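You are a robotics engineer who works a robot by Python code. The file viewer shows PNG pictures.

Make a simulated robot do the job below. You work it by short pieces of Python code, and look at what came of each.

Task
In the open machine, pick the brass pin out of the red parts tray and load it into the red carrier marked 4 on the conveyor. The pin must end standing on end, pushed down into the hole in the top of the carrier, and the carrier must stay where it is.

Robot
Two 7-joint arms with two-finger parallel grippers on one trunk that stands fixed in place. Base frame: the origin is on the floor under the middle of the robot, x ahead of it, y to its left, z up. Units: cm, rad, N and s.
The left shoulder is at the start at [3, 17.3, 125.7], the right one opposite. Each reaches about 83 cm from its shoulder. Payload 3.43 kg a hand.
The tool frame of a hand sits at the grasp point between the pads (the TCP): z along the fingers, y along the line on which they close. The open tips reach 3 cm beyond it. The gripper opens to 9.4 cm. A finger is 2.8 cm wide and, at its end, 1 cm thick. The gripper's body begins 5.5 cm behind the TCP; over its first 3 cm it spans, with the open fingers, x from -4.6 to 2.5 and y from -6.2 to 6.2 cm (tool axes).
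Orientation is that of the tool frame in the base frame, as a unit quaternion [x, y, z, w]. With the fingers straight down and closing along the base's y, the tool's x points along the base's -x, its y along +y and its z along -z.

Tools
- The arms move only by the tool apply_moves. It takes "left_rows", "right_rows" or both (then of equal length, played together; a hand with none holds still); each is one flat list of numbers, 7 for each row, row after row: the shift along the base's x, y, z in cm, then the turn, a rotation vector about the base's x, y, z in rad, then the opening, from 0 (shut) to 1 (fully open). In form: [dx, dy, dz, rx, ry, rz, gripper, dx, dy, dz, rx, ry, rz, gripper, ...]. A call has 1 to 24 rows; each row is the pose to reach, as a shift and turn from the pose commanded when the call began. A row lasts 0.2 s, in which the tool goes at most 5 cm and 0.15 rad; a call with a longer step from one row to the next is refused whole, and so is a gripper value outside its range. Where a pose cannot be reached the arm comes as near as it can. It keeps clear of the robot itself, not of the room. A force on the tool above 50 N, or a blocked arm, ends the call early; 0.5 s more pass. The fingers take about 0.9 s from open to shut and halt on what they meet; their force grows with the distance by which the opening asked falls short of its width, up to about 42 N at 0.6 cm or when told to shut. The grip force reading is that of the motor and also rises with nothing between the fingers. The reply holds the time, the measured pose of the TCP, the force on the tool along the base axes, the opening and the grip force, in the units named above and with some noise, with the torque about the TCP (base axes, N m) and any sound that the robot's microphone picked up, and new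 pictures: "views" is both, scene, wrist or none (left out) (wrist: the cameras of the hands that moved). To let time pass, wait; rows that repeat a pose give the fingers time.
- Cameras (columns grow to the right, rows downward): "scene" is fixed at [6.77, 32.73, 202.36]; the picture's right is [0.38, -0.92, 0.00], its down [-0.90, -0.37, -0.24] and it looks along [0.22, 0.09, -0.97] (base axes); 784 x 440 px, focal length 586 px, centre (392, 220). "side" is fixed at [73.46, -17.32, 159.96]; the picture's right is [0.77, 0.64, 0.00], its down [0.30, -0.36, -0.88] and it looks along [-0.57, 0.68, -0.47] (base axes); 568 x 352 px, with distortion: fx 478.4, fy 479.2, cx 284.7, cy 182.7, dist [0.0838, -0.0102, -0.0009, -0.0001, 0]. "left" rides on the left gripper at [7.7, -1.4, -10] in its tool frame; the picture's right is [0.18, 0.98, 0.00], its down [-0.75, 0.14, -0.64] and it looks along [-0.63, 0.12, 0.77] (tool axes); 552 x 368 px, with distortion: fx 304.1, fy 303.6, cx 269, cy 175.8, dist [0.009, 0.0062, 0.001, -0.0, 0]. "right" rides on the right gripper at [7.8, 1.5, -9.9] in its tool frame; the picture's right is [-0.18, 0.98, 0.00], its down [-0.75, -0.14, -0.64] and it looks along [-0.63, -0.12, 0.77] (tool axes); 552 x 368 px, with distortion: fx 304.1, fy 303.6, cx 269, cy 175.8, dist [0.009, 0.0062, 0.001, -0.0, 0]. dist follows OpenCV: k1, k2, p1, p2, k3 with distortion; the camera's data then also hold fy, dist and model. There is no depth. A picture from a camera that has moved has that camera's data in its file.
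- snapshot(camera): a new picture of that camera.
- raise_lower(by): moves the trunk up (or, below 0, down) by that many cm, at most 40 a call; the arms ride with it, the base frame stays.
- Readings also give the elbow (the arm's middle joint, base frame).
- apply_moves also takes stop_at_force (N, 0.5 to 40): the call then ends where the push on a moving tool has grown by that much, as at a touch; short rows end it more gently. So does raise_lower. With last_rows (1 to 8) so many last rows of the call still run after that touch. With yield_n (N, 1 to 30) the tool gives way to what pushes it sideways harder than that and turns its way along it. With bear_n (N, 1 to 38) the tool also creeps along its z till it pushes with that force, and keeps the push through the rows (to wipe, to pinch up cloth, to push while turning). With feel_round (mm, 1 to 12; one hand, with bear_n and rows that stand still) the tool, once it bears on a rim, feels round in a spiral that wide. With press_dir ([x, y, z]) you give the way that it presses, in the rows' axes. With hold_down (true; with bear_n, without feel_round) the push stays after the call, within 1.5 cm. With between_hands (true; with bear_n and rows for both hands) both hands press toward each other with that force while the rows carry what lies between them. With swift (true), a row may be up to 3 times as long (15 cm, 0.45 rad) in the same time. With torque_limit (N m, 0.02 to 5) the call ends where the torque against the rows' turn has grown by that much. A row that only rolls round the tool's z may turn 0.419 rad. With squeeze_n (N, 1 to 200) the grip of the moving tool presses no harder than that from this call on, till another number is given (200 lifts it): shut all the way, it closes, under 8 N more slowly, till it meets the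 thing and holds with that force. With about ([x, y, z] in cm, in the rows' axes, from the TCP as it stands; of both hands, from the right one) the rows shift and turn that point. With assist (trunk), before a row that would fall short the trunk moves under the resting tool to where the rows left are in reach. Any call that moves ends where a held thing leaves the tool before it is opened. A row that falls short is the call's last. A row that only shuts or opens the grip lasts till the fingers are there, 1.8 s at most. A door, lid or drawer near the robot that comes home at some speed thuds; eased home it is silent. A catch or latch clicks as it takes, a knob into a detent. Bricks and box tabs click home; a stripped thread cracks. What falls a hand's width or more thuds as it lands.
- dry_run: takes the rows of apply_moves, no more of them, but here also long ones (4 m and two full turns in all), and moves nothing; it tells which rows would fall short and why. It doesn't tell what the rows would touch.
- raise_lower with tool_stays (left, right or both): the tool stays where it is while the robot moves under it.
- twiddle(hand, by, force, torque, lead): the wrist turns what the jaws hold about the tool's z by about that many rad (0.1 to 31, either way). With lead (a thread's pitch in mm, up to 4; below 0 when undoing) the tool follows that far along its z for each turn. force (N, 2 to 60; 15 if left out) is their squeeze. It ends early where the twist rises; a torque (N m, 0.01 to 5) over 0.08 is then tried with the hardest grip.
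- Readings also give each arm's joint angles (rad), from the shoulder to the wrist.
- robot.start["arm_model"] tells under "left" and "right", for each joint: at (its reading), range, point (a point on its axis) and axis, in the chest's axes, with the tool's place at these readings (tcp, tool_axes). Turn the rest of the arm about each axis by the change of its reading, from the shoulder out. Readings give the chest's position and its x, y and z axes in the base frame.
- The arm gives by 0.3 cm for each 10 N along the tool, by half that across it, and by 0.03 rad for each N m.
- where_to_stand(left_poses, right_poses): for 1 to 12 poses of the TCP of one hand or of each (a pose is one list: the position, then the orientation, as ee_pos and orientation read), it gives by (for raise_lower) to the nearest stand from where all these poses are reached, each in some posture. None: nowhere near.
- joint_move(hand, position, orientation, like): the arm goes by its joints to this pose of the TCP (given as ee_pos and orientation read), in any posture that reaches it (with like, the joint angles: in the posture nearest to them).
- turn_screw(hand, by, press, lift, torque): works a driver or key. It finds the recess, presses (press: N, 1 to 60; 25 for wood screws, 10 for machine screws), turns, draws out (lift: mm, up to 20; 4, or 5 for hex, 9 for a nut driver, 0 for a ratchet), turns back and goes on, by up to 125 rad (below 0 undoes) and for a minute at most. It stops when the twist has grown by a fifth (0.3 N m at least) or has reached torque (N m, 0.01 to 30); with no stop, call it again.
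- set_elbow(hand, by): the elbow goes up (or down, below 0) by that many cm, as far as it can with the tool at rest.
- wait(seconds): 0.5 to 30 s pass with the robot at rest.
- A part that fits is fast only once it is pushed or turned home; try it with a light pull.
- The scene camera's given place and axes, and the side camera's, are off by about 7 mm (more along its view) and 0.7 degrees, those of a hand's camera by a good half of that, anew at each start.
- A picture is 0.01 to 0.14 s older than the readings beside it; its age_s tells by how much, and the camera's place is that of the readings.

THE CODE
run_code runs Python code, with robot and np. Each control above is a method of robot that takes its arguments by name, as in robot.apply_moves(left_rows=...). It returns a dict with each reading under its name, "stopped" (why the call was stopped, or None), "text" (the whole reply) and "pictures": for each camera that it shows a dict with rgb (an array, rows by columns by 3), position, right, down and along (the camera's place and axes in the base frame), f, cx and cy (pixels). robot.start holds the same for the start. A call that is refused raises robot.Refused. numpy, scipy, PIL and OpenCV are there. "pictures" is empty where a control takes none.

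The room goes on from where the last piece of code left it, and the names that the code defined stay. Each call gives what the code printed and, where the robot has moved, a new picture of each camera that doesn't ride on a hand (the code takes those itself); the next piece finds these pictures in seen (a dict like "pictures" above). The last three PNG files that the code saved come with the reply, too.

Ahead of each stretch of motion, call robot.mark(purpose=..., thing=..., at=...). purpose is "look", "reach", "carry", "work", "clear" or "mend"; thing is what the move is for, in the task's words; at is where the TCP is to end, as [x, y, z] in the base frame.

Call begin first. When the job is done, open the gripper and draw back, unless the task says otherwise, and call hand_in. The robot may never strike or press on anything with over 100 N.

Request:
begin()

```text
The code runs in /workdir/runs/start0.
t: 0.0
left_ee_pos: [31.1, 33.84, 130.25]
left_orientation: [0.0, 1.0, 0.0, 0.0]
left_force: [0.6, 1.5, -0.4]
left_torque: [0.0, -0.01, -0.01]
left_finger_gap: 9.38
left_grip_force: 0.2
left_joint angles: [0.202, -0.134, -0.031, 1.929, -0.36, 1.279, -0.141]
left_elbow: [2.22, 28.41, 156.05]
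right_ee_pos: [42.87, 1.99, 127.34]
right_orientation: [0.0, 1.0, 0.0, 0.0]
right_force: [0.2, -0.6, -0.8]
right_torque: [0.02, -0.01, 0.02]
right_finger_gap: 9.41
right_grip_force: 0.1
right_joint angles: [-0.632, 0.55, -0.08, 1.534, -0.265, 1.26, 0.667]
right_elbow: [19.02, -15.28, 153.66]
trunk travel left (down, up): [-37.4, 3.6]
chest position: [0.01, -0.01, 125.72]
chest axes: [[1.0, 0.0, 0.0], [0.0, 1.0, 0.0], [0.0, 0.0, 1.0]]
at 0 s; pictures: scene, side
```

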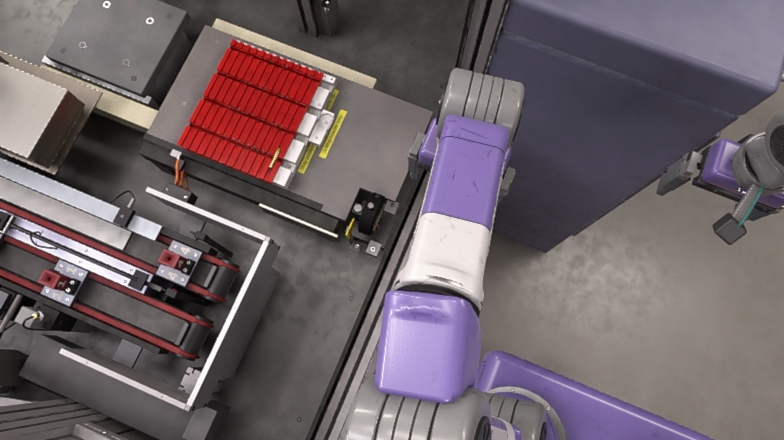

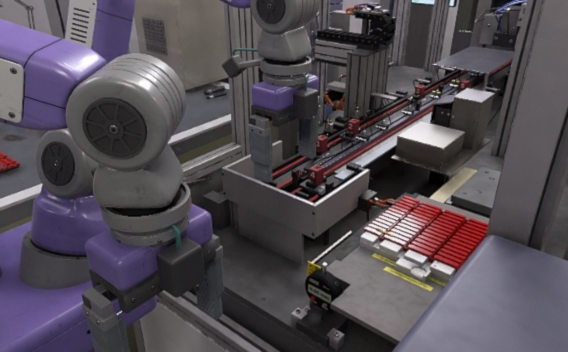

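```python
from PIL import Image
import cv2, json
print(robot.start.keys())
print({k:v for k,v in robot.start.items() if k not in ('pictures','text')})
def save(rgb,name,box=None,s=1):
    im=Image.fromarray(np.asarray(rgb).astype(np.uint8))
    if box: im=im.crop(box)
    if s!=1: im=im.resize((int(im.width*s),int(im.height*s)),Image.BICUBIC)
    im.save(name)
P0=robot.start['pictures']
for k,p in P0.items(): print(k,{a:b for a,b in p.items() if a!='rgb'})
save(P0['scene']['rgb'],'a.png',(0,20,400,400),3)
save(P0['side']['rgb'],'b.png',(220,60,520,320),4)
r=robot.snapshot(camera='left')
print(r['text']); L0=r['pictures']['left']; print({a:b for a,b in L0.items() if a!='rgb'})
save(L0['rgb'],'c.png',s=2)
```

```text
dict_keys(['stopped', 'text', 't', 'left_ee_pos', 'left_orientation', 'left_force', 'left_torque', 'left_finger_gap', 'left_grip_force', 'left_joint angles', 'left_elbow', 'right_ee_pos', 'right_orientation', 'right_force', 'right_torque', 'right_finger_gap', 'right_grip_force', 'right_joint angles', 'right_elbow', 'trunk travel left (down, up)', 'chest position', 'chest axes', 'pictures', 'arm_model'])
{'stopped': None, 't': 0.0, 'left_ee_pos': [31.1, 33.84, 130.25], 'left_orientation': [0.0, 1.0, 0.0, 0.0], 'left_force': [0.6, 1.5, -0.4], 'left_torque': [0.0, -0.01, -0.01], 'left_finger_gap': 9.38, 'left_grip_force': 0.2, 'left_joint angles': [0.202, -0.134, -0.031, 1.929, -0.36, 1.279, -0.141], 'left_elbow': [2.22, 28.41, 156.05], 'right_ee_pos': [42.87, 1.99, 127.34], 'right_orientation': [0.0, 1.0, 0.0, 0.0], 'right_force': [0.2, -0.6, -0.8], 'right_torque': [0.02, -0.01, 0.02], 'right_finger_gap': 9.41, 'right_grip_force': 0.1, 'right_joint angles': [-0.632, 0.55, -0.08, 1.534, -0.265, 1.26, 0.667], 'right_elbow': [19.02, -15.28, 153.66], 'trunk travel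 left (down, up)': [-37.4, 3.6], 'chest position': [0.01, -0.01, 125.72], 'chest axes': [[1.0, 0.0, 0.0], [0.0, 1.0, 0.0], [0.0, 0.0, 1.0]], 'arm_model': {'left': {'at': [0.20281, -0.13352, -0.03194, 1.92929, -0.36006, 1.27968, -0.14172], 'range': [[-2.25147, 2.25147], [-1.46608, 2.05949], [-2.56563, 2.56563], [0.03491, 2.56563], [-2.86234, 2.86234], [-2.00713, 2.00713], [-3.00197, 3.00197]], 'point': [[3.0, 11.92, -14.85], [3.0, 17.34, 0.0], [1.74, 20.39, 9.09], [2.22, 28.42, 30.48], [12.01, 31.08, 30.92], [31.21, 33.82, 25.12], [31.21, 33.82, 18.12]], 'axis': [[0.0, 0.3429, 0.9394], [-0.2014, 0.9201, -0.3359], [0.1304, -0.3147, -0.9402], [-0.2323, 0.9122, -0.3375], [-0.9484, -0.1353, 0.287], [-0.1413, 0.99, 0.0], [0.0, 0.0, 1.0]], 'slides': [False, False, False, False, False, False, False], 'tcp': [31.21, 33.82, 4.62], 'tool_axes': [[-1.0, 0.0, 0.0], [0.0, 1.0, 0.0], [0.0, 0.0, -1.0]]}, 'right': {'at': [-0.63198, 0.55065, -0.08081, 1.5338, -0.26529, 1.25943, 0.66672], 'range': [[-2.25147, 2.25147], [-1.46608, 2.05949], [-2.56563, 2.56563], [0.03491, 2.56563], [-2.86234, 2.86234], [-2.00713, 2.00713], [-3.00197, 3.00197]], 'point': [[3.0, -11.92, -14.85], [3.0, -17.34, 0.0], [7.08, -17.36, 8.77], [19.21, -15.32, 28.02], [27.74, -9.8, 28.36], [42.88, 2.11, 22.16], [42.88, 2.12, 15.16]], 'axis': [[0.0, 0.3429, -0.9394], [-0.5907, 0.758, 0.2767], [0.4222, -0.0019, 0.9065], [-0.5333, 0.8082, 0.25], [0.7482, 0.5885, -0.3064], [-0.6181, 0.7861, 0.0005], [-0.0004, 0.0004, -1.0]], 'slides': [False, False, False, False, False, False, False], 'tcp': [42.87, 2.12, 1.66], 'tool_axes': [[-1.0, 0.0004, 0.0004], [0.0004, 1.0, 0.0004], [-0.0004, 0.0004, -1.0]]}}}
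scene {'position': array([  6.77,  32.73, 202.36]), 'right': array([ 0.3847, -0.923 ,  0.    ]), 'down': array([-0.8969, -0.3738, -0.2363]), 'along': array([ 0.2181,  0.0909, -0.9717]), 'f': 586.4, 'cx': 392.0, 'cy': 220.0, 'age_s': 0.14}
right {'position': array([ 35.13,   3.62, 137.25]), 'right': array([0.1834, 0.983 , 0.001 ]), 'down': array([ 0.7533, -0.1412,  0.6424]), 'along': array([ 0.6316, -0.1171, -0.7664]), 'f': 304.1, 'cx': 269.0, 'cy': 175.8, 'fy': 303.6, 'dist': array([ 0.009 ,  0.0062,  0.001 , -0.    ,  0.    ]), 'model': 'radial', 'age_s': 0.128}
left {'position': array([ 23.54,  32.27, 140.43]), 'right': array([-0.1831,  0.9831, -0.001 ]), 'down': array([0.7533, 0.141 , 0.6424]), 'along': array([ 0.6318,  0.1168, -0.7663]), 'f': 304.1, 'cx': 269.0, 'cy': 175.8, 'fy': 303.6, 'dist': array([ 0.009 ,  0.0062,  0.001 , -0.    ,  0.    ]), 'model': 'radial', 'age_s': 0.129}
side {'position': array([ 73.46, -17.32, 159.96]), 'right': array([0.7672, 0.6414, 0.    ]), 'down': array([ 0.3005, -0.3595, -0.8834]), 'along': array([-0.5666,  0.6778, -0.4686]), 'f': 478.4, 'cx': 284.7, 'cy': 182.7, 'fy': 479.2, 'dist': array([ 0.0838, -0.0102, -0.0009, -0.0001,  0.    ]), 'model': 'radial', 'age_s': 0.122}
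taken
{'position': array([ 23.54,  32.27, 140.43]), 'right': array([-0.1831,  0.9831, -0.001 ]), 'down': array([0.7533, 0.141 , 0.6424]), 'along': array([ 0.6318,  0.1168, -0.7663]), 'f': 304.1, 'cx': 269.0, 'cy': 175.8, 'fy': 303.6, 'dist': array([ 0.009 ,  0.0062,  0.001 , -0.    ,  0.    ]), 'model': 'radial', 'age_s': 0.129}
at 0 s; pictures: a.png, b.png, c.png
```

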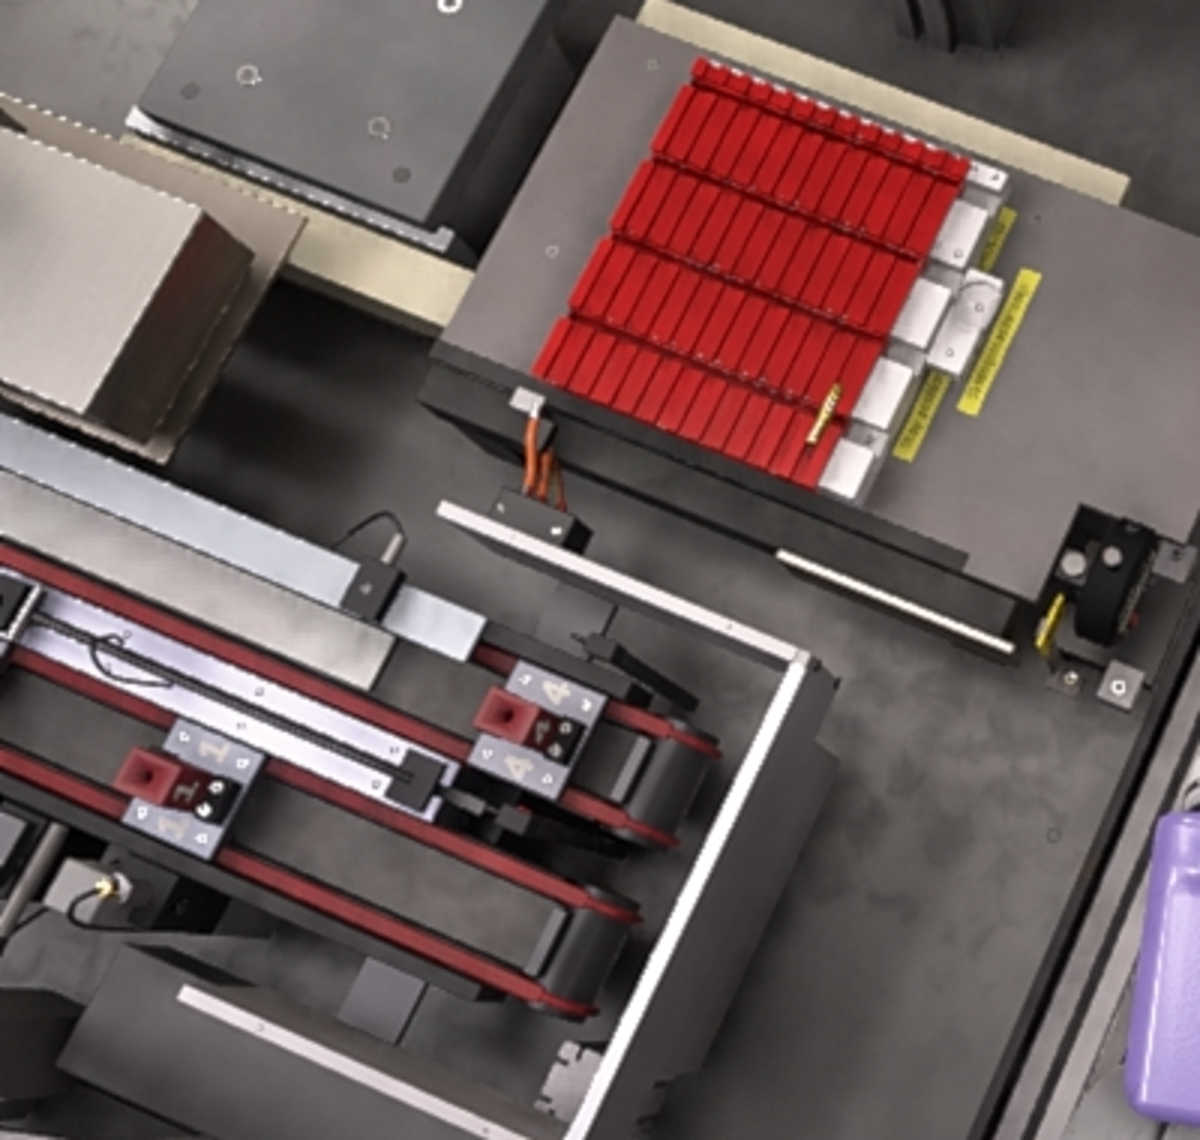

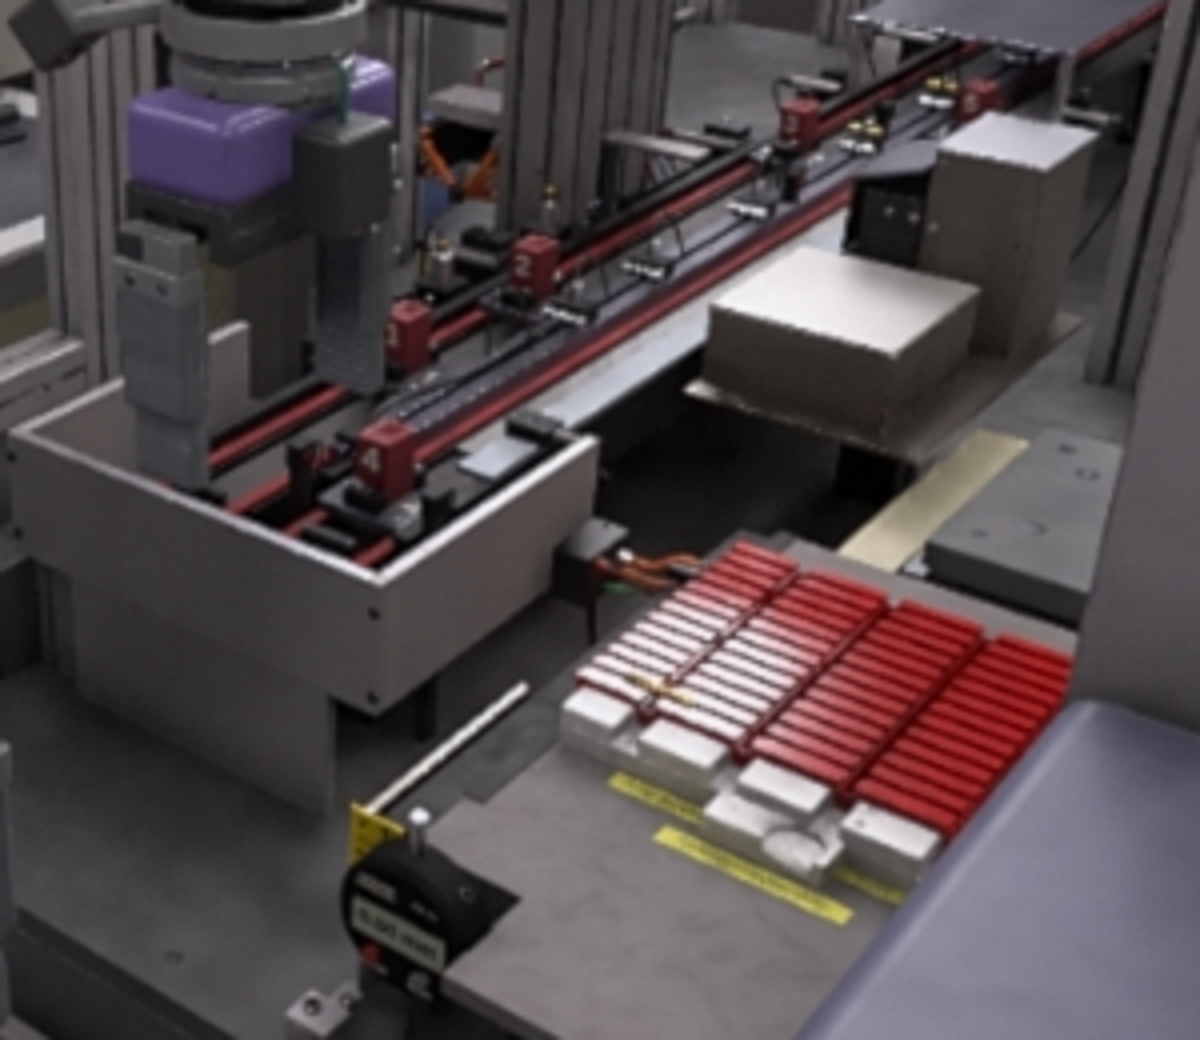

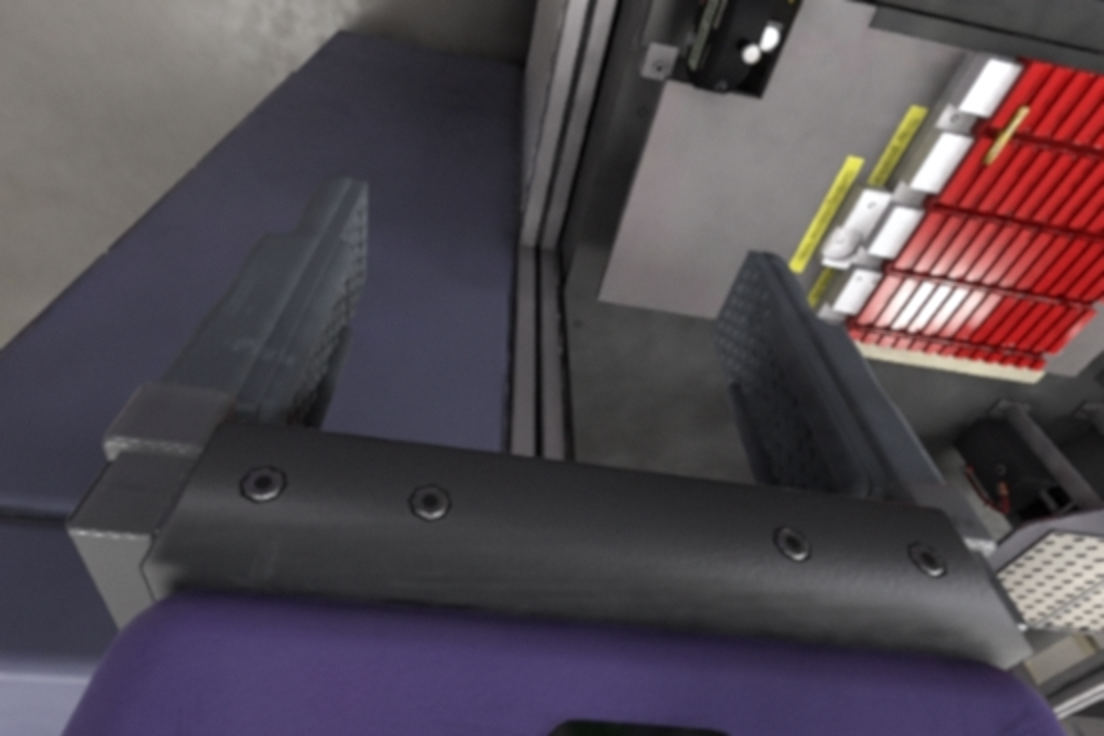

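```python
def ray(p,u,v):
    fx=p['f'];fy=p.get('fy',fx)
    if 'dist' in p:
        K=np.array([[fx,0,p['cx']],[0,fy,p['cy']],[0,0,1]])
        x,y=cv2.undistortPoints(np.array([[[u,v]]],float),K,np.array(p['dist'],float))[0,0]
    else: x=(u-p['cx'])/fx;y=(v-p['cy'])/fy
    d=np.array(p['along'])+x*np.array(p['right'])+y*np.array(p['down'])
    return np.array(p['position'],float),d/np.linalg.norm(d)
def proj(p,X):
    X=np.atleast_2d(X)-p['position']
    c=np.c_[X@p['right'],X@p['down'],X@p['along']]
    fx=p['f'];fy=p.get('fy',fx)
    K=np.array([[fx,0,p['cx']],[0,fy,p['cy']],[0,0,1]])
    return cv2.projectPoints(c,np.zeros(3),np.zeros(3),K,np.array(p.get('dist',np.zeros(5)),float))[0][:,0]
def tri(obs):
    A=np.zeros((3,3));b=np.zeros(3);R=[]
    for p,u,v in obs:
        o,d=ray(p,u,v);M=np.eye(3)-np.outer(d,d);A+=M;b+=M@o;R.append((o,M))
    X=np.linalg.solve(A,b)
    return X.round(2),[round(float(np.linalg.norm(M@(X-o))),2) for o,M in R]
def onz(p,u,v,z):
    o,d=ray(p,u,v);return (o+d*(z-o[2])/d[2]).round(2)
S=P0['scene'];D=P0['side']
def zoom(p,c,h,s):
    rgb=p['rgb'] if isinstance(p,dict) else p
    im=Image.fromarray(np.asarray(rgb).astype(np.uint8)).crop((c[0]-h,c[1]-h,c[0]+h,c[1]+h)).resize((2*h*s,2*h*s),Image.BICUBIC)
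    return np.array(im)
save(np.hstack([zoom(S,(275,158),20,12),zoom(D,(386,233),20,12),zoom(L0,(503,68),20,12)]),'a.png')
save(np.hstack([zoom(S,(176,262),30,12),zoom(D,(316,178),30,12)]),'b.png')
r=robot.snapshot(camera='right');R0=r['pictures']['right'];save(R0['rgb'],'c.png',s=2)
print(tri([(S,270.3,167),(D,378.5,230),(L0,512,54)]))
print(tri([(S,279,148.7),(D,393.5,235),(L0,493.7,82)]))
print(tri([(S,168.5,258),(D,316,167.5)]))
```

```text
(array([30.93, 67.02, 98.66]), [0.32, 0.23, 0.49])
(array([34.74, 66.93, 99.  ]), [0.34, 0.23, 0.51])
(array([  8.  ,  73.87, 105.09]), [0.12, 0.12])
at 0 s; pictures: a.png, b.png, c.png
```

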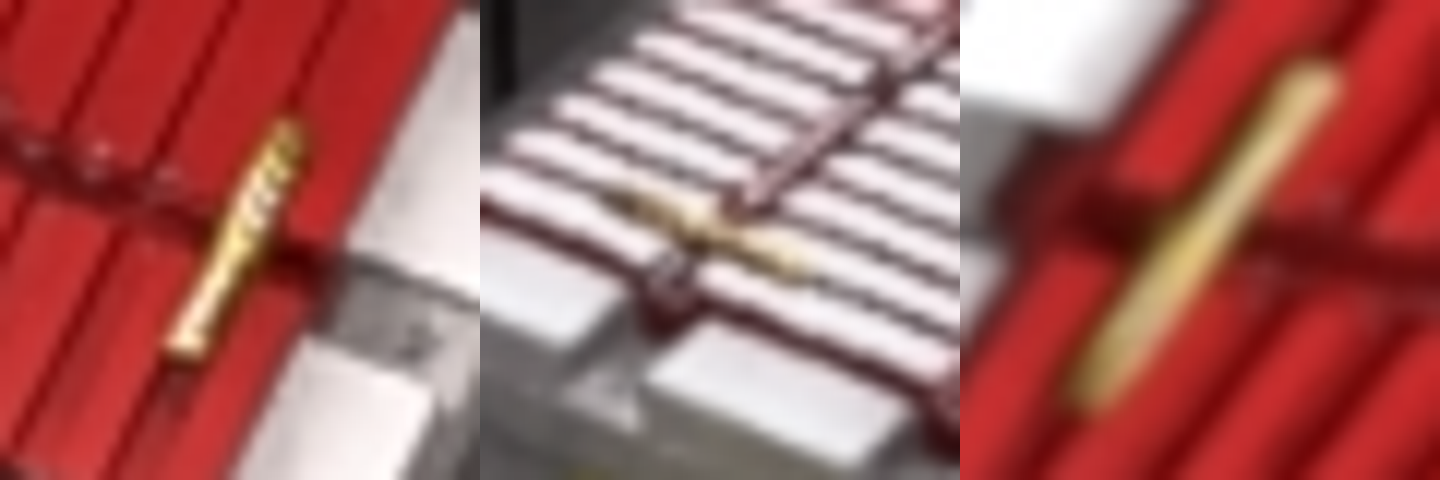

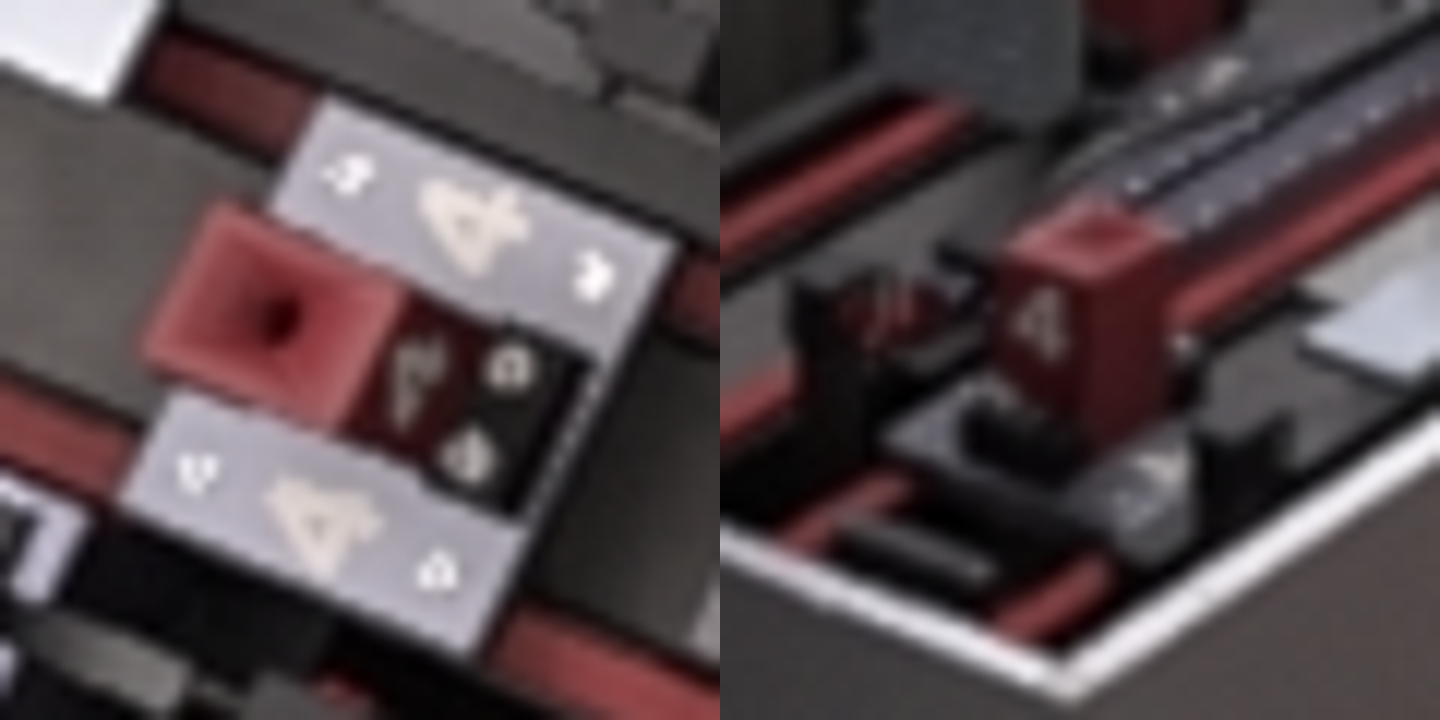

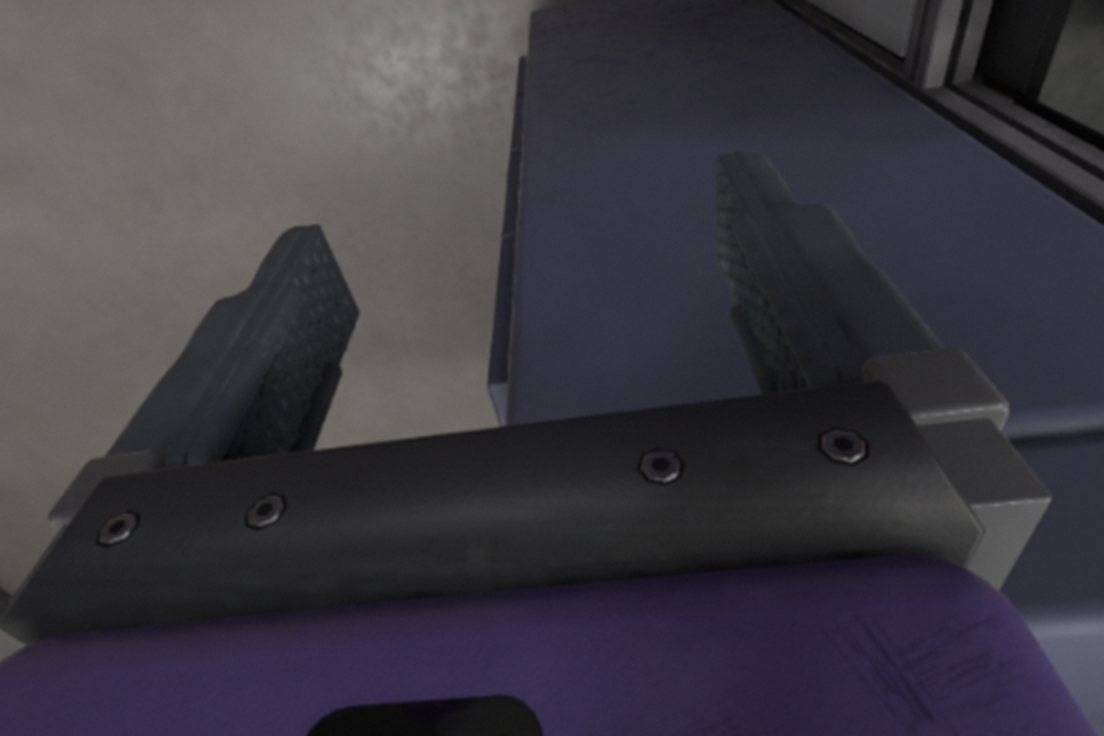

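```python
def avg(cam,n=8):
    ps=[robot.snapshot(camera=cam)['pictures'][cam] for _ in range(n)]
    p=dict(ps[-1]);p['rgb']=np.mean([q['rgb'].astype(float) for q in ps],0)
    for k in ('position','right','down','along'): p[k]=np.mean([q[k] for q in ps],0)
    return p
S=avg('scene');D=avg('side');L0=avg('left')
print(L0['position'])
print('wall corner',tri([(S,267.3,239),(D,315,205)]))
print('wall end',tri([(S,146.7,189.3),(D,369.2,170)]))
print('wall c2',tri([(S,188,407),(D,223,168)]))
print('tray far-left',tri([(S,178,145),(D,405,195)]))
print('tray near',tri([(S,272,183),(D,364,228),(L0,512,29)]))
print('gauge top',tri([(S,370.5,205),(D,324.5,264),(L0,376,27)]))
print('box corner',tri([(S,67,91),(D,464,132)]),tri([(S,28,157),(D,443,148)]))
def gam(rgb,g=0.6): return 255*(np.clip(rgb,0,255)/255.)**g
save(gam(D['rgb']),'a.png',s=3)
save(gam(S['rgb']),'b.png',s=2)
save(np.hstack([zoom(gam(D['rgb']),(280,140),50,7),zoom(gam(D['rgb']),(190,300),50,7)]),'c.png')
```

```text
[ 23.54  32.27 140.43]
wall corner (array([ 17.59,  60.5 , 103.45]), [0.02, 0.02])
wall end (array([ 17.63,  84.07, 103.43]), [0.16, 0.16])
wall c2 (array([-12.38,  60.13, 103.7 ]), [0.23, 0.23])
tray far-left (array([28.  , 84.98, 99.21]), [0.19, 0.19])
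tray near (array([28.18, 65.17, 98.78]), [0.44, 0.39, 0.76])
gauge top (array([ 30.59,  46.6 , 101.16]), [0.2, 0.21, 0.2])
box corner (array([ 30.16, 104.7 , 109.45]), [3.46, 3.46]) (array([ 19.6 , 114.64,  98.01]), [5.51, 5.51])
at 0 s; pictures: a.png, b.png, c.png
```

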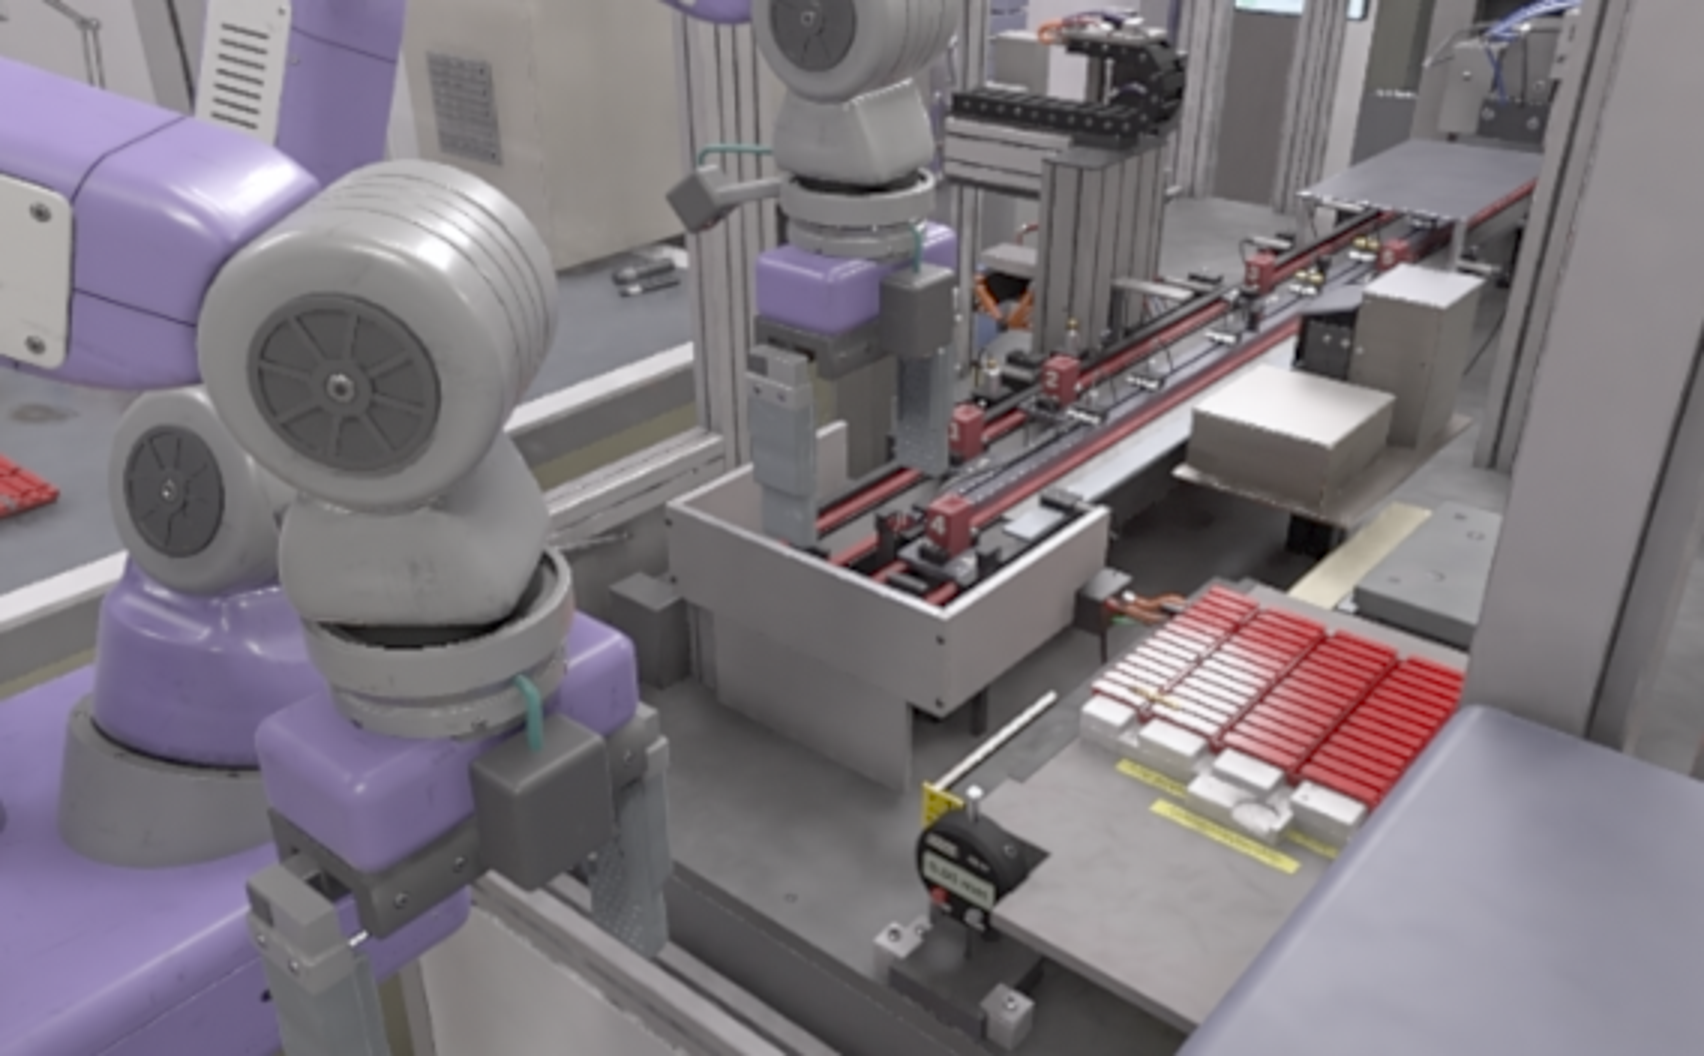

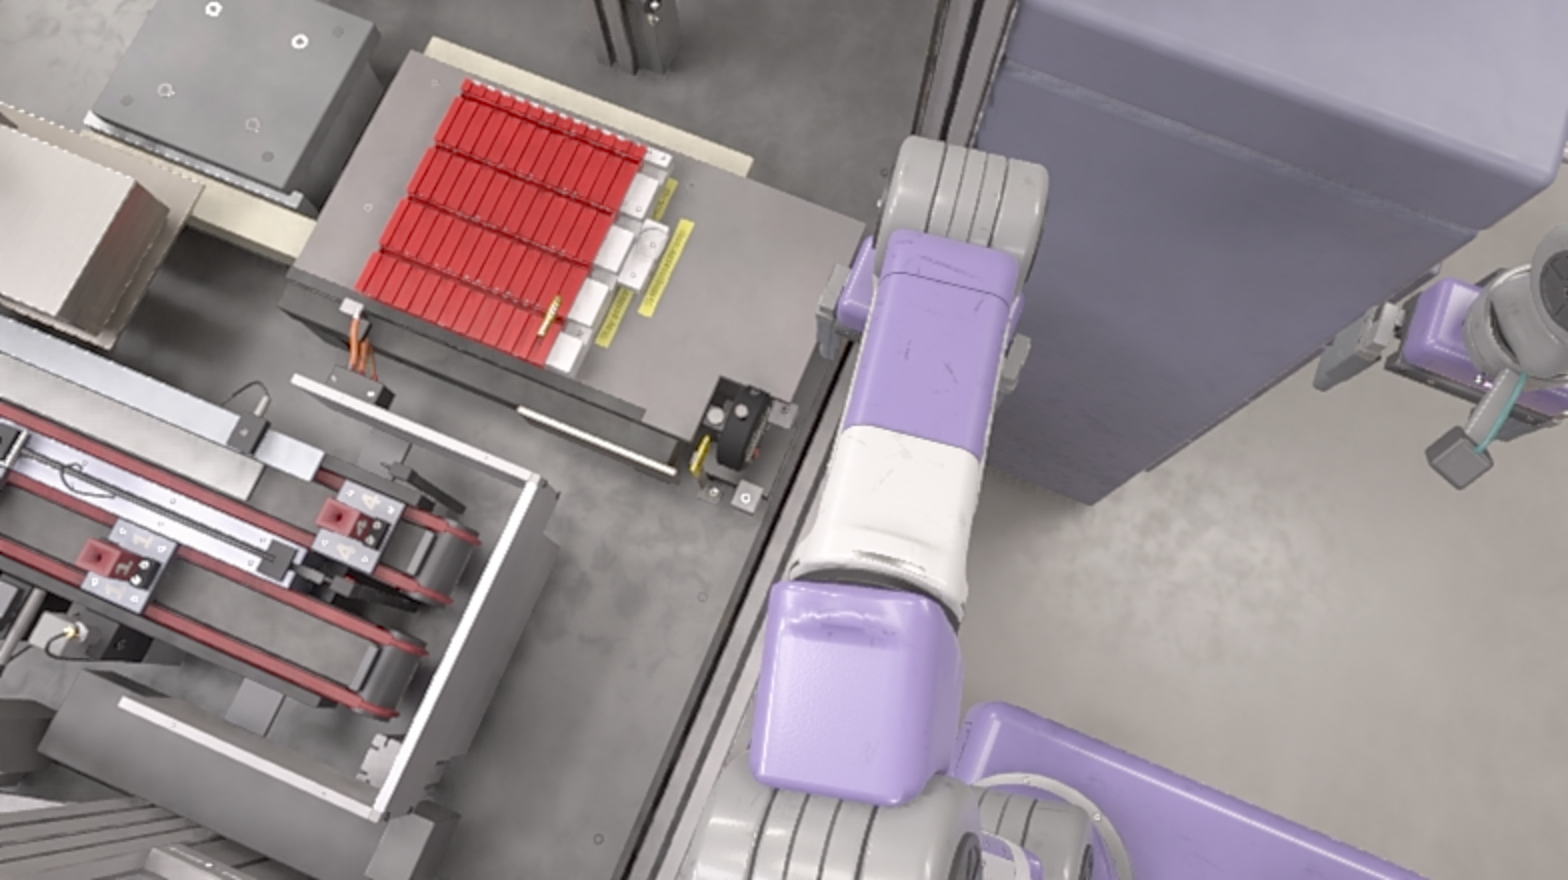

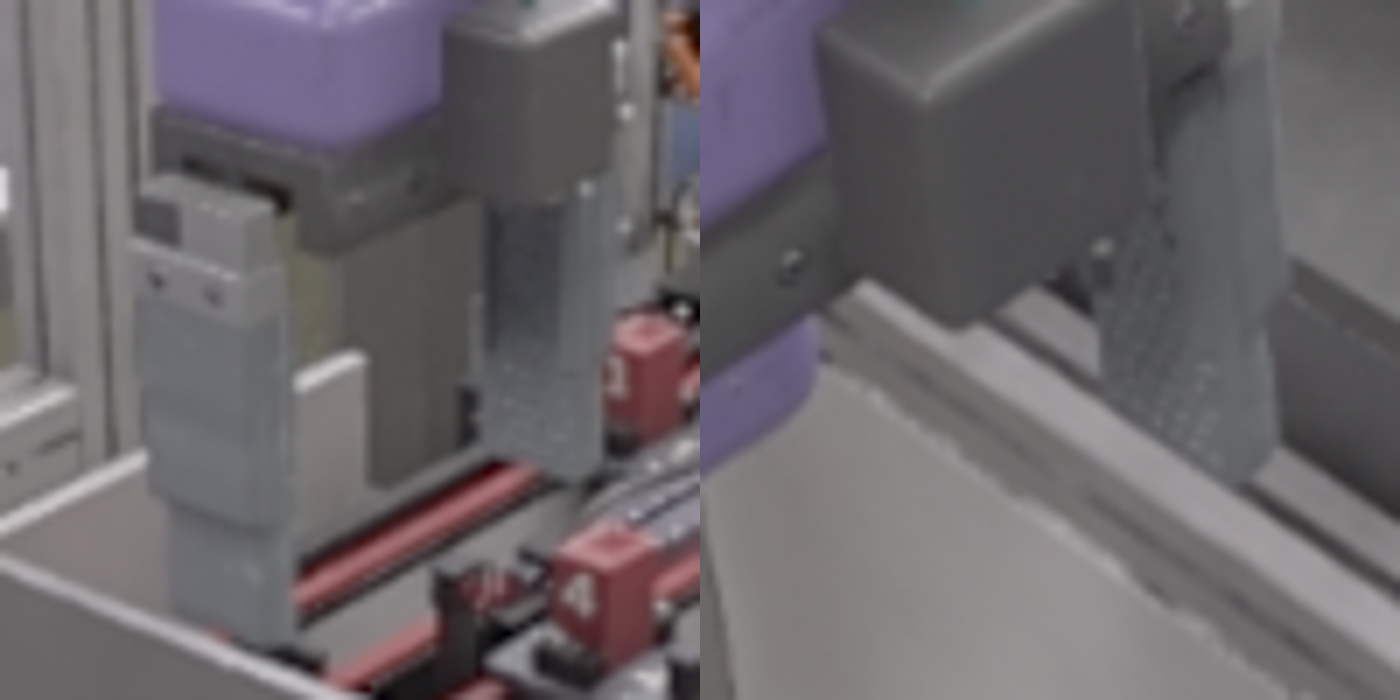

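```python
from scipy.spatial.transform import Rotation as Ro, Slerp
from scipy.optimize import least_squares
Rs=Ro.from_quat([0,1,0,0])
def Ry(d): return Ro.from_euler('y',d,degrees=True)
def Rz(d): return Ro.from_euler('z',d,degrees=True)
cmd={'p':np.array([31.21,33.82,130.34]),'R':Rs}
def mkrows(poses,p0=None,R0=None):
    p0=cmd['p'] if p0 is None else p0;R0=cmd['R'] if R0 is None else R0
    rows=[]
    for p,R,g in poses:
        rows+=list(np.array(p)-p0)+list((R*R0.inv()).as_rotvec())+[float(g)]
    return [float(x) for x in rows]
def steps(poses):
    pp=[(cmd['p'],cmd['R'],0)]+list(poses)
    return max(np.linalg.norm(np.array(b[0])-a[0]) for a,b in zip(pp,pp[1:])),max((b[1]*a[1].inv()).magnitude() for a,b in zip(pp,pp[1:]))
Rpath=lambda s: Ry(-45*s)*Rz(180*s)*Rs
Rg=Rpath(1);print(Rg.as_matrix().round(2))
A=np.array([28,63.5,112.]);G=np.array([30.3,67,101.6])
poses=[(cmd['p']+(A-cmd['p'])*s,Rpath(.9*s),1) for s in np.linspace(0,1,9)[1:]]+[(G+[0,0,3],Rg,.2),(G,Rg,.2),(G+[0,0,8],Rg,0)]
H=np.array([8,73.9,105.1])
for yaw in (0,-20,-45,-90):
    Rp=Rz(yaw)*Ry(90)*Rg
    T=H+[0,0,4.2]-Rp.apply([-1.2,0,2.8])
    sl=Slerp([0,1],Ro.concatenate([Rg,Rp]))
    ps=poses+[((G+[0,0,12])*(1-s)+(T+[0,0,2])*s,sl(s),0) for s in np.linspace(0,1,7)[1:]]+[(T,Rp,0),(T-[0,0,2.6],Rp,0)]
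    r=robot.dry_run(left_rows=mkrows(ps));print(yaw,T.round(1),r)
print('white block',tri([(S,283,176),(D,369.5,237),(L0,495,43)]),tri([(S,293.5,151),(D,391,246),(L0,471,81)]))
print('cabinet',onz(S,545,252,0),[onz(D,492,236,z) for z in (110,120,130)],[onz(S,777,94,z) for z in (110,120,130)])
```

```text
[[ 0.71 -0.    0.71]
 [-0.   -1.    0.  ]
 [ 0.71 -0.   -0.71]]
0 [ 10.8  73.9 110.4] {'stopped': None, 'text': 'every row is in reach', 'every row is in reach': '', 'pictures': {}}
-20 [ 10.7  72.9 110.4] {'stopped': None, 'text': 'every row is in reach', 'every row is in reach': '', 'pictures': {}}
-45 [ 10.   71.9 110.4] {'stopped': None, 'text': 'every row is in reach', 'every row is in reach': '', 'pictures': {}}
-90 [  8.   71.1 110.4] {'stopped': None, 'text': 'every row is in reach', 'every row is in reach': '', 'pictures': {}}
white block (array([30.29, 64.32, 97.94]), [0.23, 0.16, 0.36]) (array([35.59, 64.59, 97.76]), [0.29, 0.17, 0.42])
cabinet [62.17 -2.28  0.  ] [array([ 55.24,  63.26, 110.  ]), array([ 58.88,  47.13, 120.  ]), array([ 62.53,  31.  , 130.  ])] [array([ 73.3 , -10.87, 110.  ]), array([ 66.1 ,  -6.15, 120.  ]), array([ 58.89,  -1.43, 130.  ])]
at 0 s; pictures: scene, side
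```

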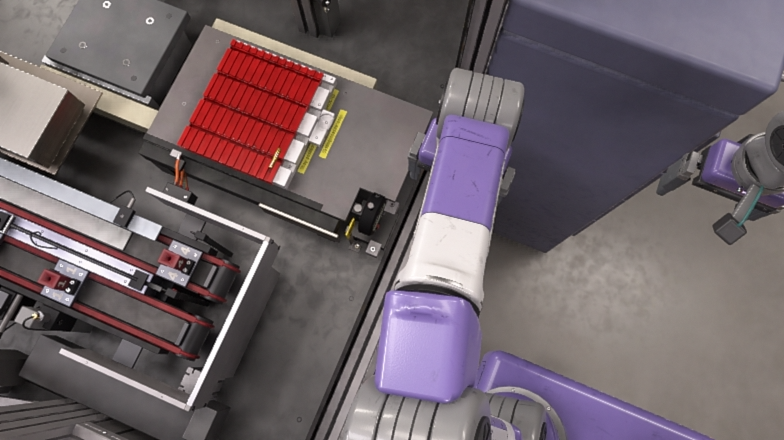

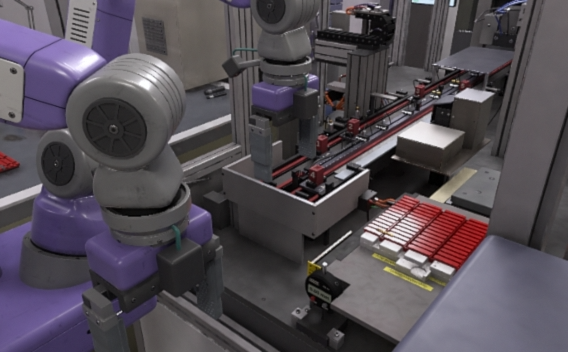

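```python
M=robot.start['arm_model']['left'];chest=np.array([0,0,125.72])
def fk(q):
    T=np.eye(4);pts=[]
    for i in range(7):
        p=np.array(M['point'][i]);a=np.array(M['axis'][i]);a=a/np.linalg.norm(a)
        pts.append(T[:3,:3]@p+T[:3,3]+chest)
        R=Ro.from_rotvec(a*(q[i]-M['at'][i])).as_matrix();Ti=np.eye(4);Ti[:3,:3]=R;Ti[:3,3]=p-R@p;T=T@Ti
    return T[:3,:3]@M['tcp']+T[:3,3]+chest,Ro.from_matrix(T[:3,:3]@np.array(M['tool_axes']).T),np.array(pts)
lo,hi=np.array(M['range']).T
def ik(p,R,q0):
    def f(q):
        a,b,_=fk(q);return np.r_[a-p,30*(b*R.inv()).as_rotvec(),0.3*(q-q0)]
    return least_squares(f,np.clip(q0,lo+1e-3,hi-1e-3),bounds=(lo,hi)).x
q=np.array(M['at'])
Rp=Rz(-30)*Ry(90)*Rg;T=H+[0,0,4.2]-Rp.apply([-1.2,0,2.8]);sl=Slerp([0,1],Ro.concatenate([Rg,Rp]))
ps=poses+[((G+[0,0,12])*(1-s)+(T+[0,0,2])*s,sl(s),0) for s in np.linspace(0,1,7)[1:]]+[(T,Rp,0),(T-[0,0,2.6],Rp,0)]
for p,R,g in ps:
    q=ik(p,R,q);a,b,pts=fk(q);print(a.round(1),q.round(2),'elbow',pts[3].round(0),'wrist',pts[5].round(0))
```

```text
[ 30.8  37.5 128. ] [ 0.29 -0.15 -0.1   1.98 -0.34  1.11  0.07] elbow [  2.  28. 156.] wrist [ 29.  38. 148.]
[ 30.4  41.2 125.8] [ 0.37 -0.15 -0.18  2.01 -0.27  0.95  0.24] elbow [  2.  29. 156.] wrist [ 27.  41. 146.]
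[ 30.   45.  123.5] [ 0.45 -0.11 -0.27  2.01 -0.14  0.81  0.37] elbow [  2.  29. 156.] wrist [ 25.  45. 143.]
[ 29.6  48.7 121.2] [ 0.52 -0.04 -0.36  1.99  0.08  0.7   0.42] elbow [  4.  30. 155.] wrist [ 23.  49. 140.]
[ 29.2  52.4 118.9] [ 0.62  0.05 -0.42  1.95  0.39  0.66  0.4 ] elbow [  6.  32. 154.] wrist [ 20.  52. 137.]
[ 28.8  56.1 116.6] [ 0.75  0.17 -0.44  1.87  0.69  0.7   0.42] elbow [  8.  35. 153.] wrist [ 18.  56. 134.]
[ 28.4  59.8 114.3] [ 0.87  0.3  -0.44  1.77  0.93  0.8   0.52] elbow [ 10.  38. 150.] wrist [ 17.  60. 131.]
[ 28.   63.5 112. ] [ 0.98  0.44 -0.43  1.63  1.1   0.91  0.73] elbow [ 11.  41. 147.] wrist [ 15.  63. 128.]
[ 30.3  67.  104.6] [ 1.09  0.71 -0.36  1.42  1.27  0.95  0.93] elbow [ 13.  45. 139.] wrist [ 16.  67. 119.]
[ 30.3  67.  101.6] [ 1.11  0.78 -0.34  1.39  1.31  0.94  0.88] elbow [ 13.  46. 137.] wrist [ 16.  67. 116.]
[ 30.3  67.  109.6] [ 1.05  0.6  -0.4   1.44  1.2   0.98  1.02] elbow [ 12.  44. 142.] wrist [ 16.  67. 124.]
[ 27.   67.9 113.4] [ 0.91  0.53 -0.57  1.38  0.89  1.    1.22] elbow [ 13.  41. 145.] wrist [ 17.  68. 131.]
[ 23.7  68.8 113.2] [ 0.8   0.55 -0.71  1.33  0.65  0.99  1.3 ] elbow [ 15.  41. 145.] wrist [ 18.  68. 133.]
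[ 20.4  69.7 113. ] [ 0.69  0.59 -0.85  1.31  0.44  0.97  1.36] elbow [ 17.  40. 145.] wrist [ 20.  68. 133.]
[ 17.1  70.7 112.8] [ 0.6   0.66 -0.99  1.32  0.26  0.93  1.4 ] elbow [ 19.  39. 144.] wrist [ 21.  67. 133.]
[ 13.8  71.6 112.6] [ 0.52  0.76 -1.13  1.35  0.11  0.86  1.43] elbow [ 22.  38. 142.] wrist [ 23.  66. 130.]
[ 10.4  72.5 112.4] [ 0.47  0.9  -1.26  1.41 -0.01  0.76  1.47] elbow [ 25.  38. 139.] wrist [ 23.  65. 127.]
[ 10.4  72.5 110.4] [ 0.49  0.93 -1.24  1.41  0.    0.74  1.49] elbow [ 25.  38. 138.] wrist [ 23.  65. 125.]
[ 10.4  72.5 107.8] [ 0.52  0.98 -1.21  1.4   0.02  0.7   1.51] elbow [ 25.  39. 136.] wrist [ 23.  65. 122.]
at 0 s; pictures: none, as the robot has not moved
```

```python
cmd['g']=1.0
log=[]
def go(poses,**kw):
    r=robot.apply_moves(left_rows=mkrows(poses),**kw)
    log.append(r)
    if r['stopped']:
        cmd['p']=np.array(r['left_ee_pos']);cmd['R']=Ro.from_quat(r['left_orientation'])
    else:
        cmd['p']=np.array(poses[-1][0],float);cmd['R']=poses[-1][1]
    cmd['g']=poses[-1][2]
    print('\n'.join(l for l in r['text'].split('\n') if not l.startswith('right') and not l.startswith('chest axes')))
    print('cmd',cmd['p'].round(2),'rot err',np.degrees((Ro.from_quat(r['left_orientation'])*cmd['R'].inv()).as_rotvec()).round(2))
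    return r
def prof(n,k):
    w=np.array([min(1,(i+1)/(k+1),(n-i)/(k+1)) for i in range(n)]);return np.cumsum(w)/w.sum()
A=np.array([29.5,65.5,111.5])
p0=cmd['p'].copy();C=np.array([30,56,124.])
poses=[((1-s)**2*p0+2*s*(1-s)*C+s*s*A,Rpath(.93*s),1-.7*s) for s in prof(24,3)]
print(steps(poses))
robot.mark(purpose='reach',thing='brass pin',at=[30.3,67,101.7])
r=go(poses)
L1=avg('left');D1=avg('side');S1=avg('scene');r1=r
save(L1['rgb'],'a.png',s=2.5)
print(proj(L1,[[30.93,67.02,98.66],[34.74,66.93,99]]))
```

```text
(np.float64(2.106300898590655), 0.14340271832609855)
t: 5.3
left_ee_pos: [29.52, 65.56, 111.46]
left_orientation: [0.929, -0.103, 0.354, -0.04]
left_force: [0.1, 0.5, -0.3]
left_torque: [0.0, -0.02, -0.03]
left_finger_gap: 2.89
left_grip_force: 0.1
left_joint angles: [0.97, 0.524, -0.466, 1.518, 1.141, 0.965, 0.843]
left_elbow: [12.65, 41.81, 144.96]
left joints allow a turn about the tool's z of: [4.014, -2.094]
trunk travel left (down, up): [-37.4, 3.6]
chest position: [0.01, -0.01, 125.72]
cmd [ 29.5  65.5 111.5] rot err [ 0.12  0.12 -0.01]
[[253.3255042  159.8650104 ]
 [252.95036885 114.28042509]]
at 5 s; pictures: scene, side, a.png
```

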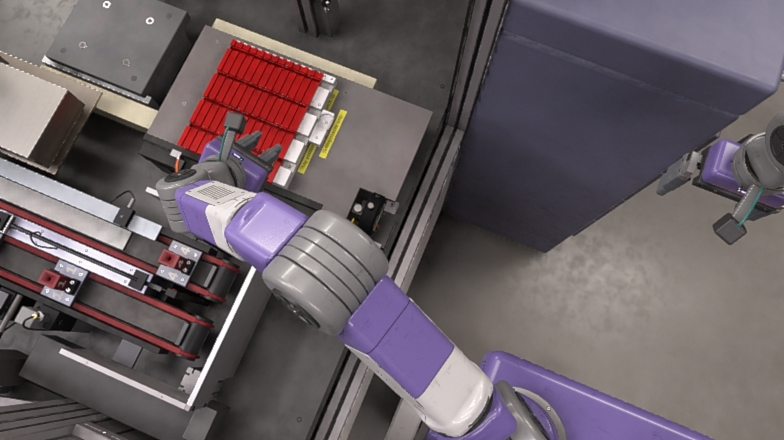

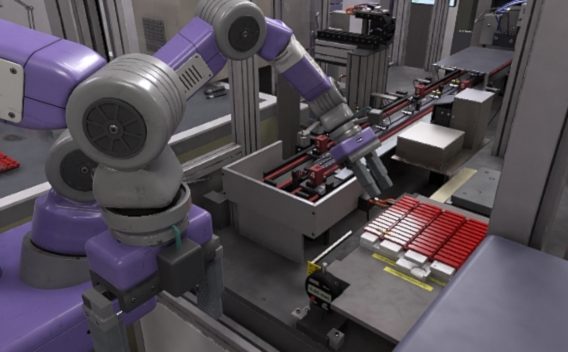

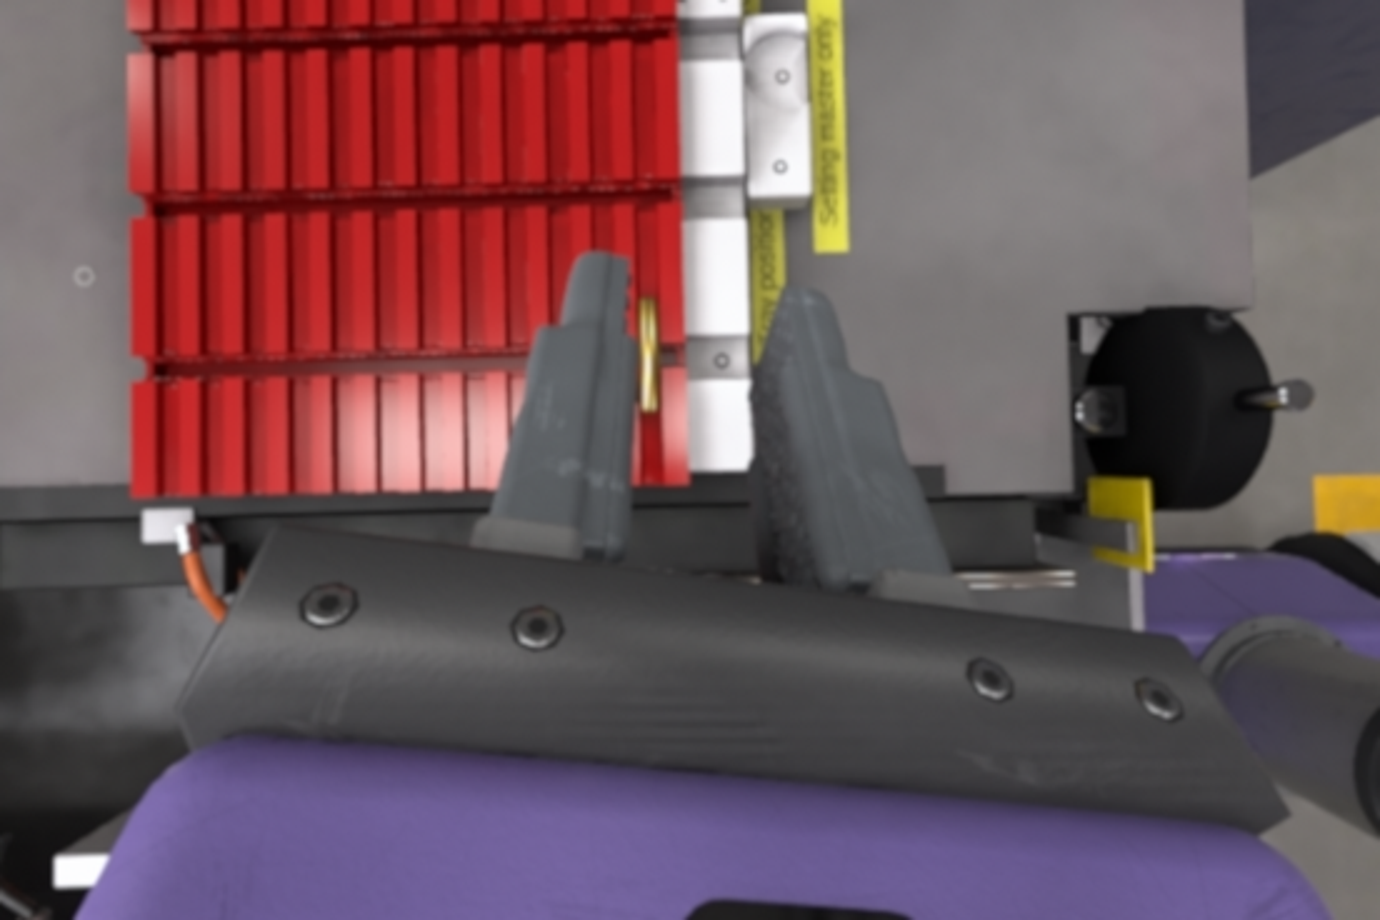

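```python
def crop(p,box,s,g=1,marks=None,grid=0):
    rgb=p['rgb'] if isinstance(p,dict) else p
    a=gam(np.asarray(rgb,float),g)[box[1]:box[3],box[0]:box[2]].astype(np.float32)
    a=np.clip(cv2.resize(a,None,fx=s,fy=s,interpolation=cv2.INTER_CUBIC),0,255).astype(np.uint8).copy()
    f=lambda u,v:(int(round((u-box[0]+.5)*s-.5)),int(round((v-box[1]+.5)*s-.5)))
    if grid:
        for u in range(-(-box[0]//grid)*grid,box[2],grid):
            x=f(u,0)[0];cv2.line(a,(x,0),(x,8),(0,255,255),1);cv2.putText(a,str(u),(x-12,20),0,.4,(0,255,255),1)
        for v in range(-(-box[1]//grid)*grid,box[3],grid):
            y=f(0,v)[1];cv2.line(a,(0,y),(8,y),(0,255,255),1);cv2.putText(a,str(v),(10,y+4),0,.4,(0,255,255),1)
    if marks is not None:
        for u,v in marks: cv2.drawMarker(a,f(u,v),(0,255,0),cv2.MARKER_CROSS,9,1)
    return a
def tips(r):
    R=Ro.from_quat(r['left_orientation']);g=r['left_finger_gap']/2
    return np.array(r['left_ee_pos'])+R.apply([[x,s*y,3] for s in (-1,1) for y in (g,g+1) for x in (-1.4,1.4)])
save(crop(L1,(200,70,360,210),8,.8,proj(L1,tips(r1)),10),'a.png')
save(crop(D1,(345,160,425,260),12,.8,proj(D1,tips(r1)),10),'b.png')
save(crop(L0,(120,70,440,220),5,.7,proj(L0,tips(robot.start)),20),'c.png')
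```

```text
at 5 s; pictures: a.png, b.png, c.png
```

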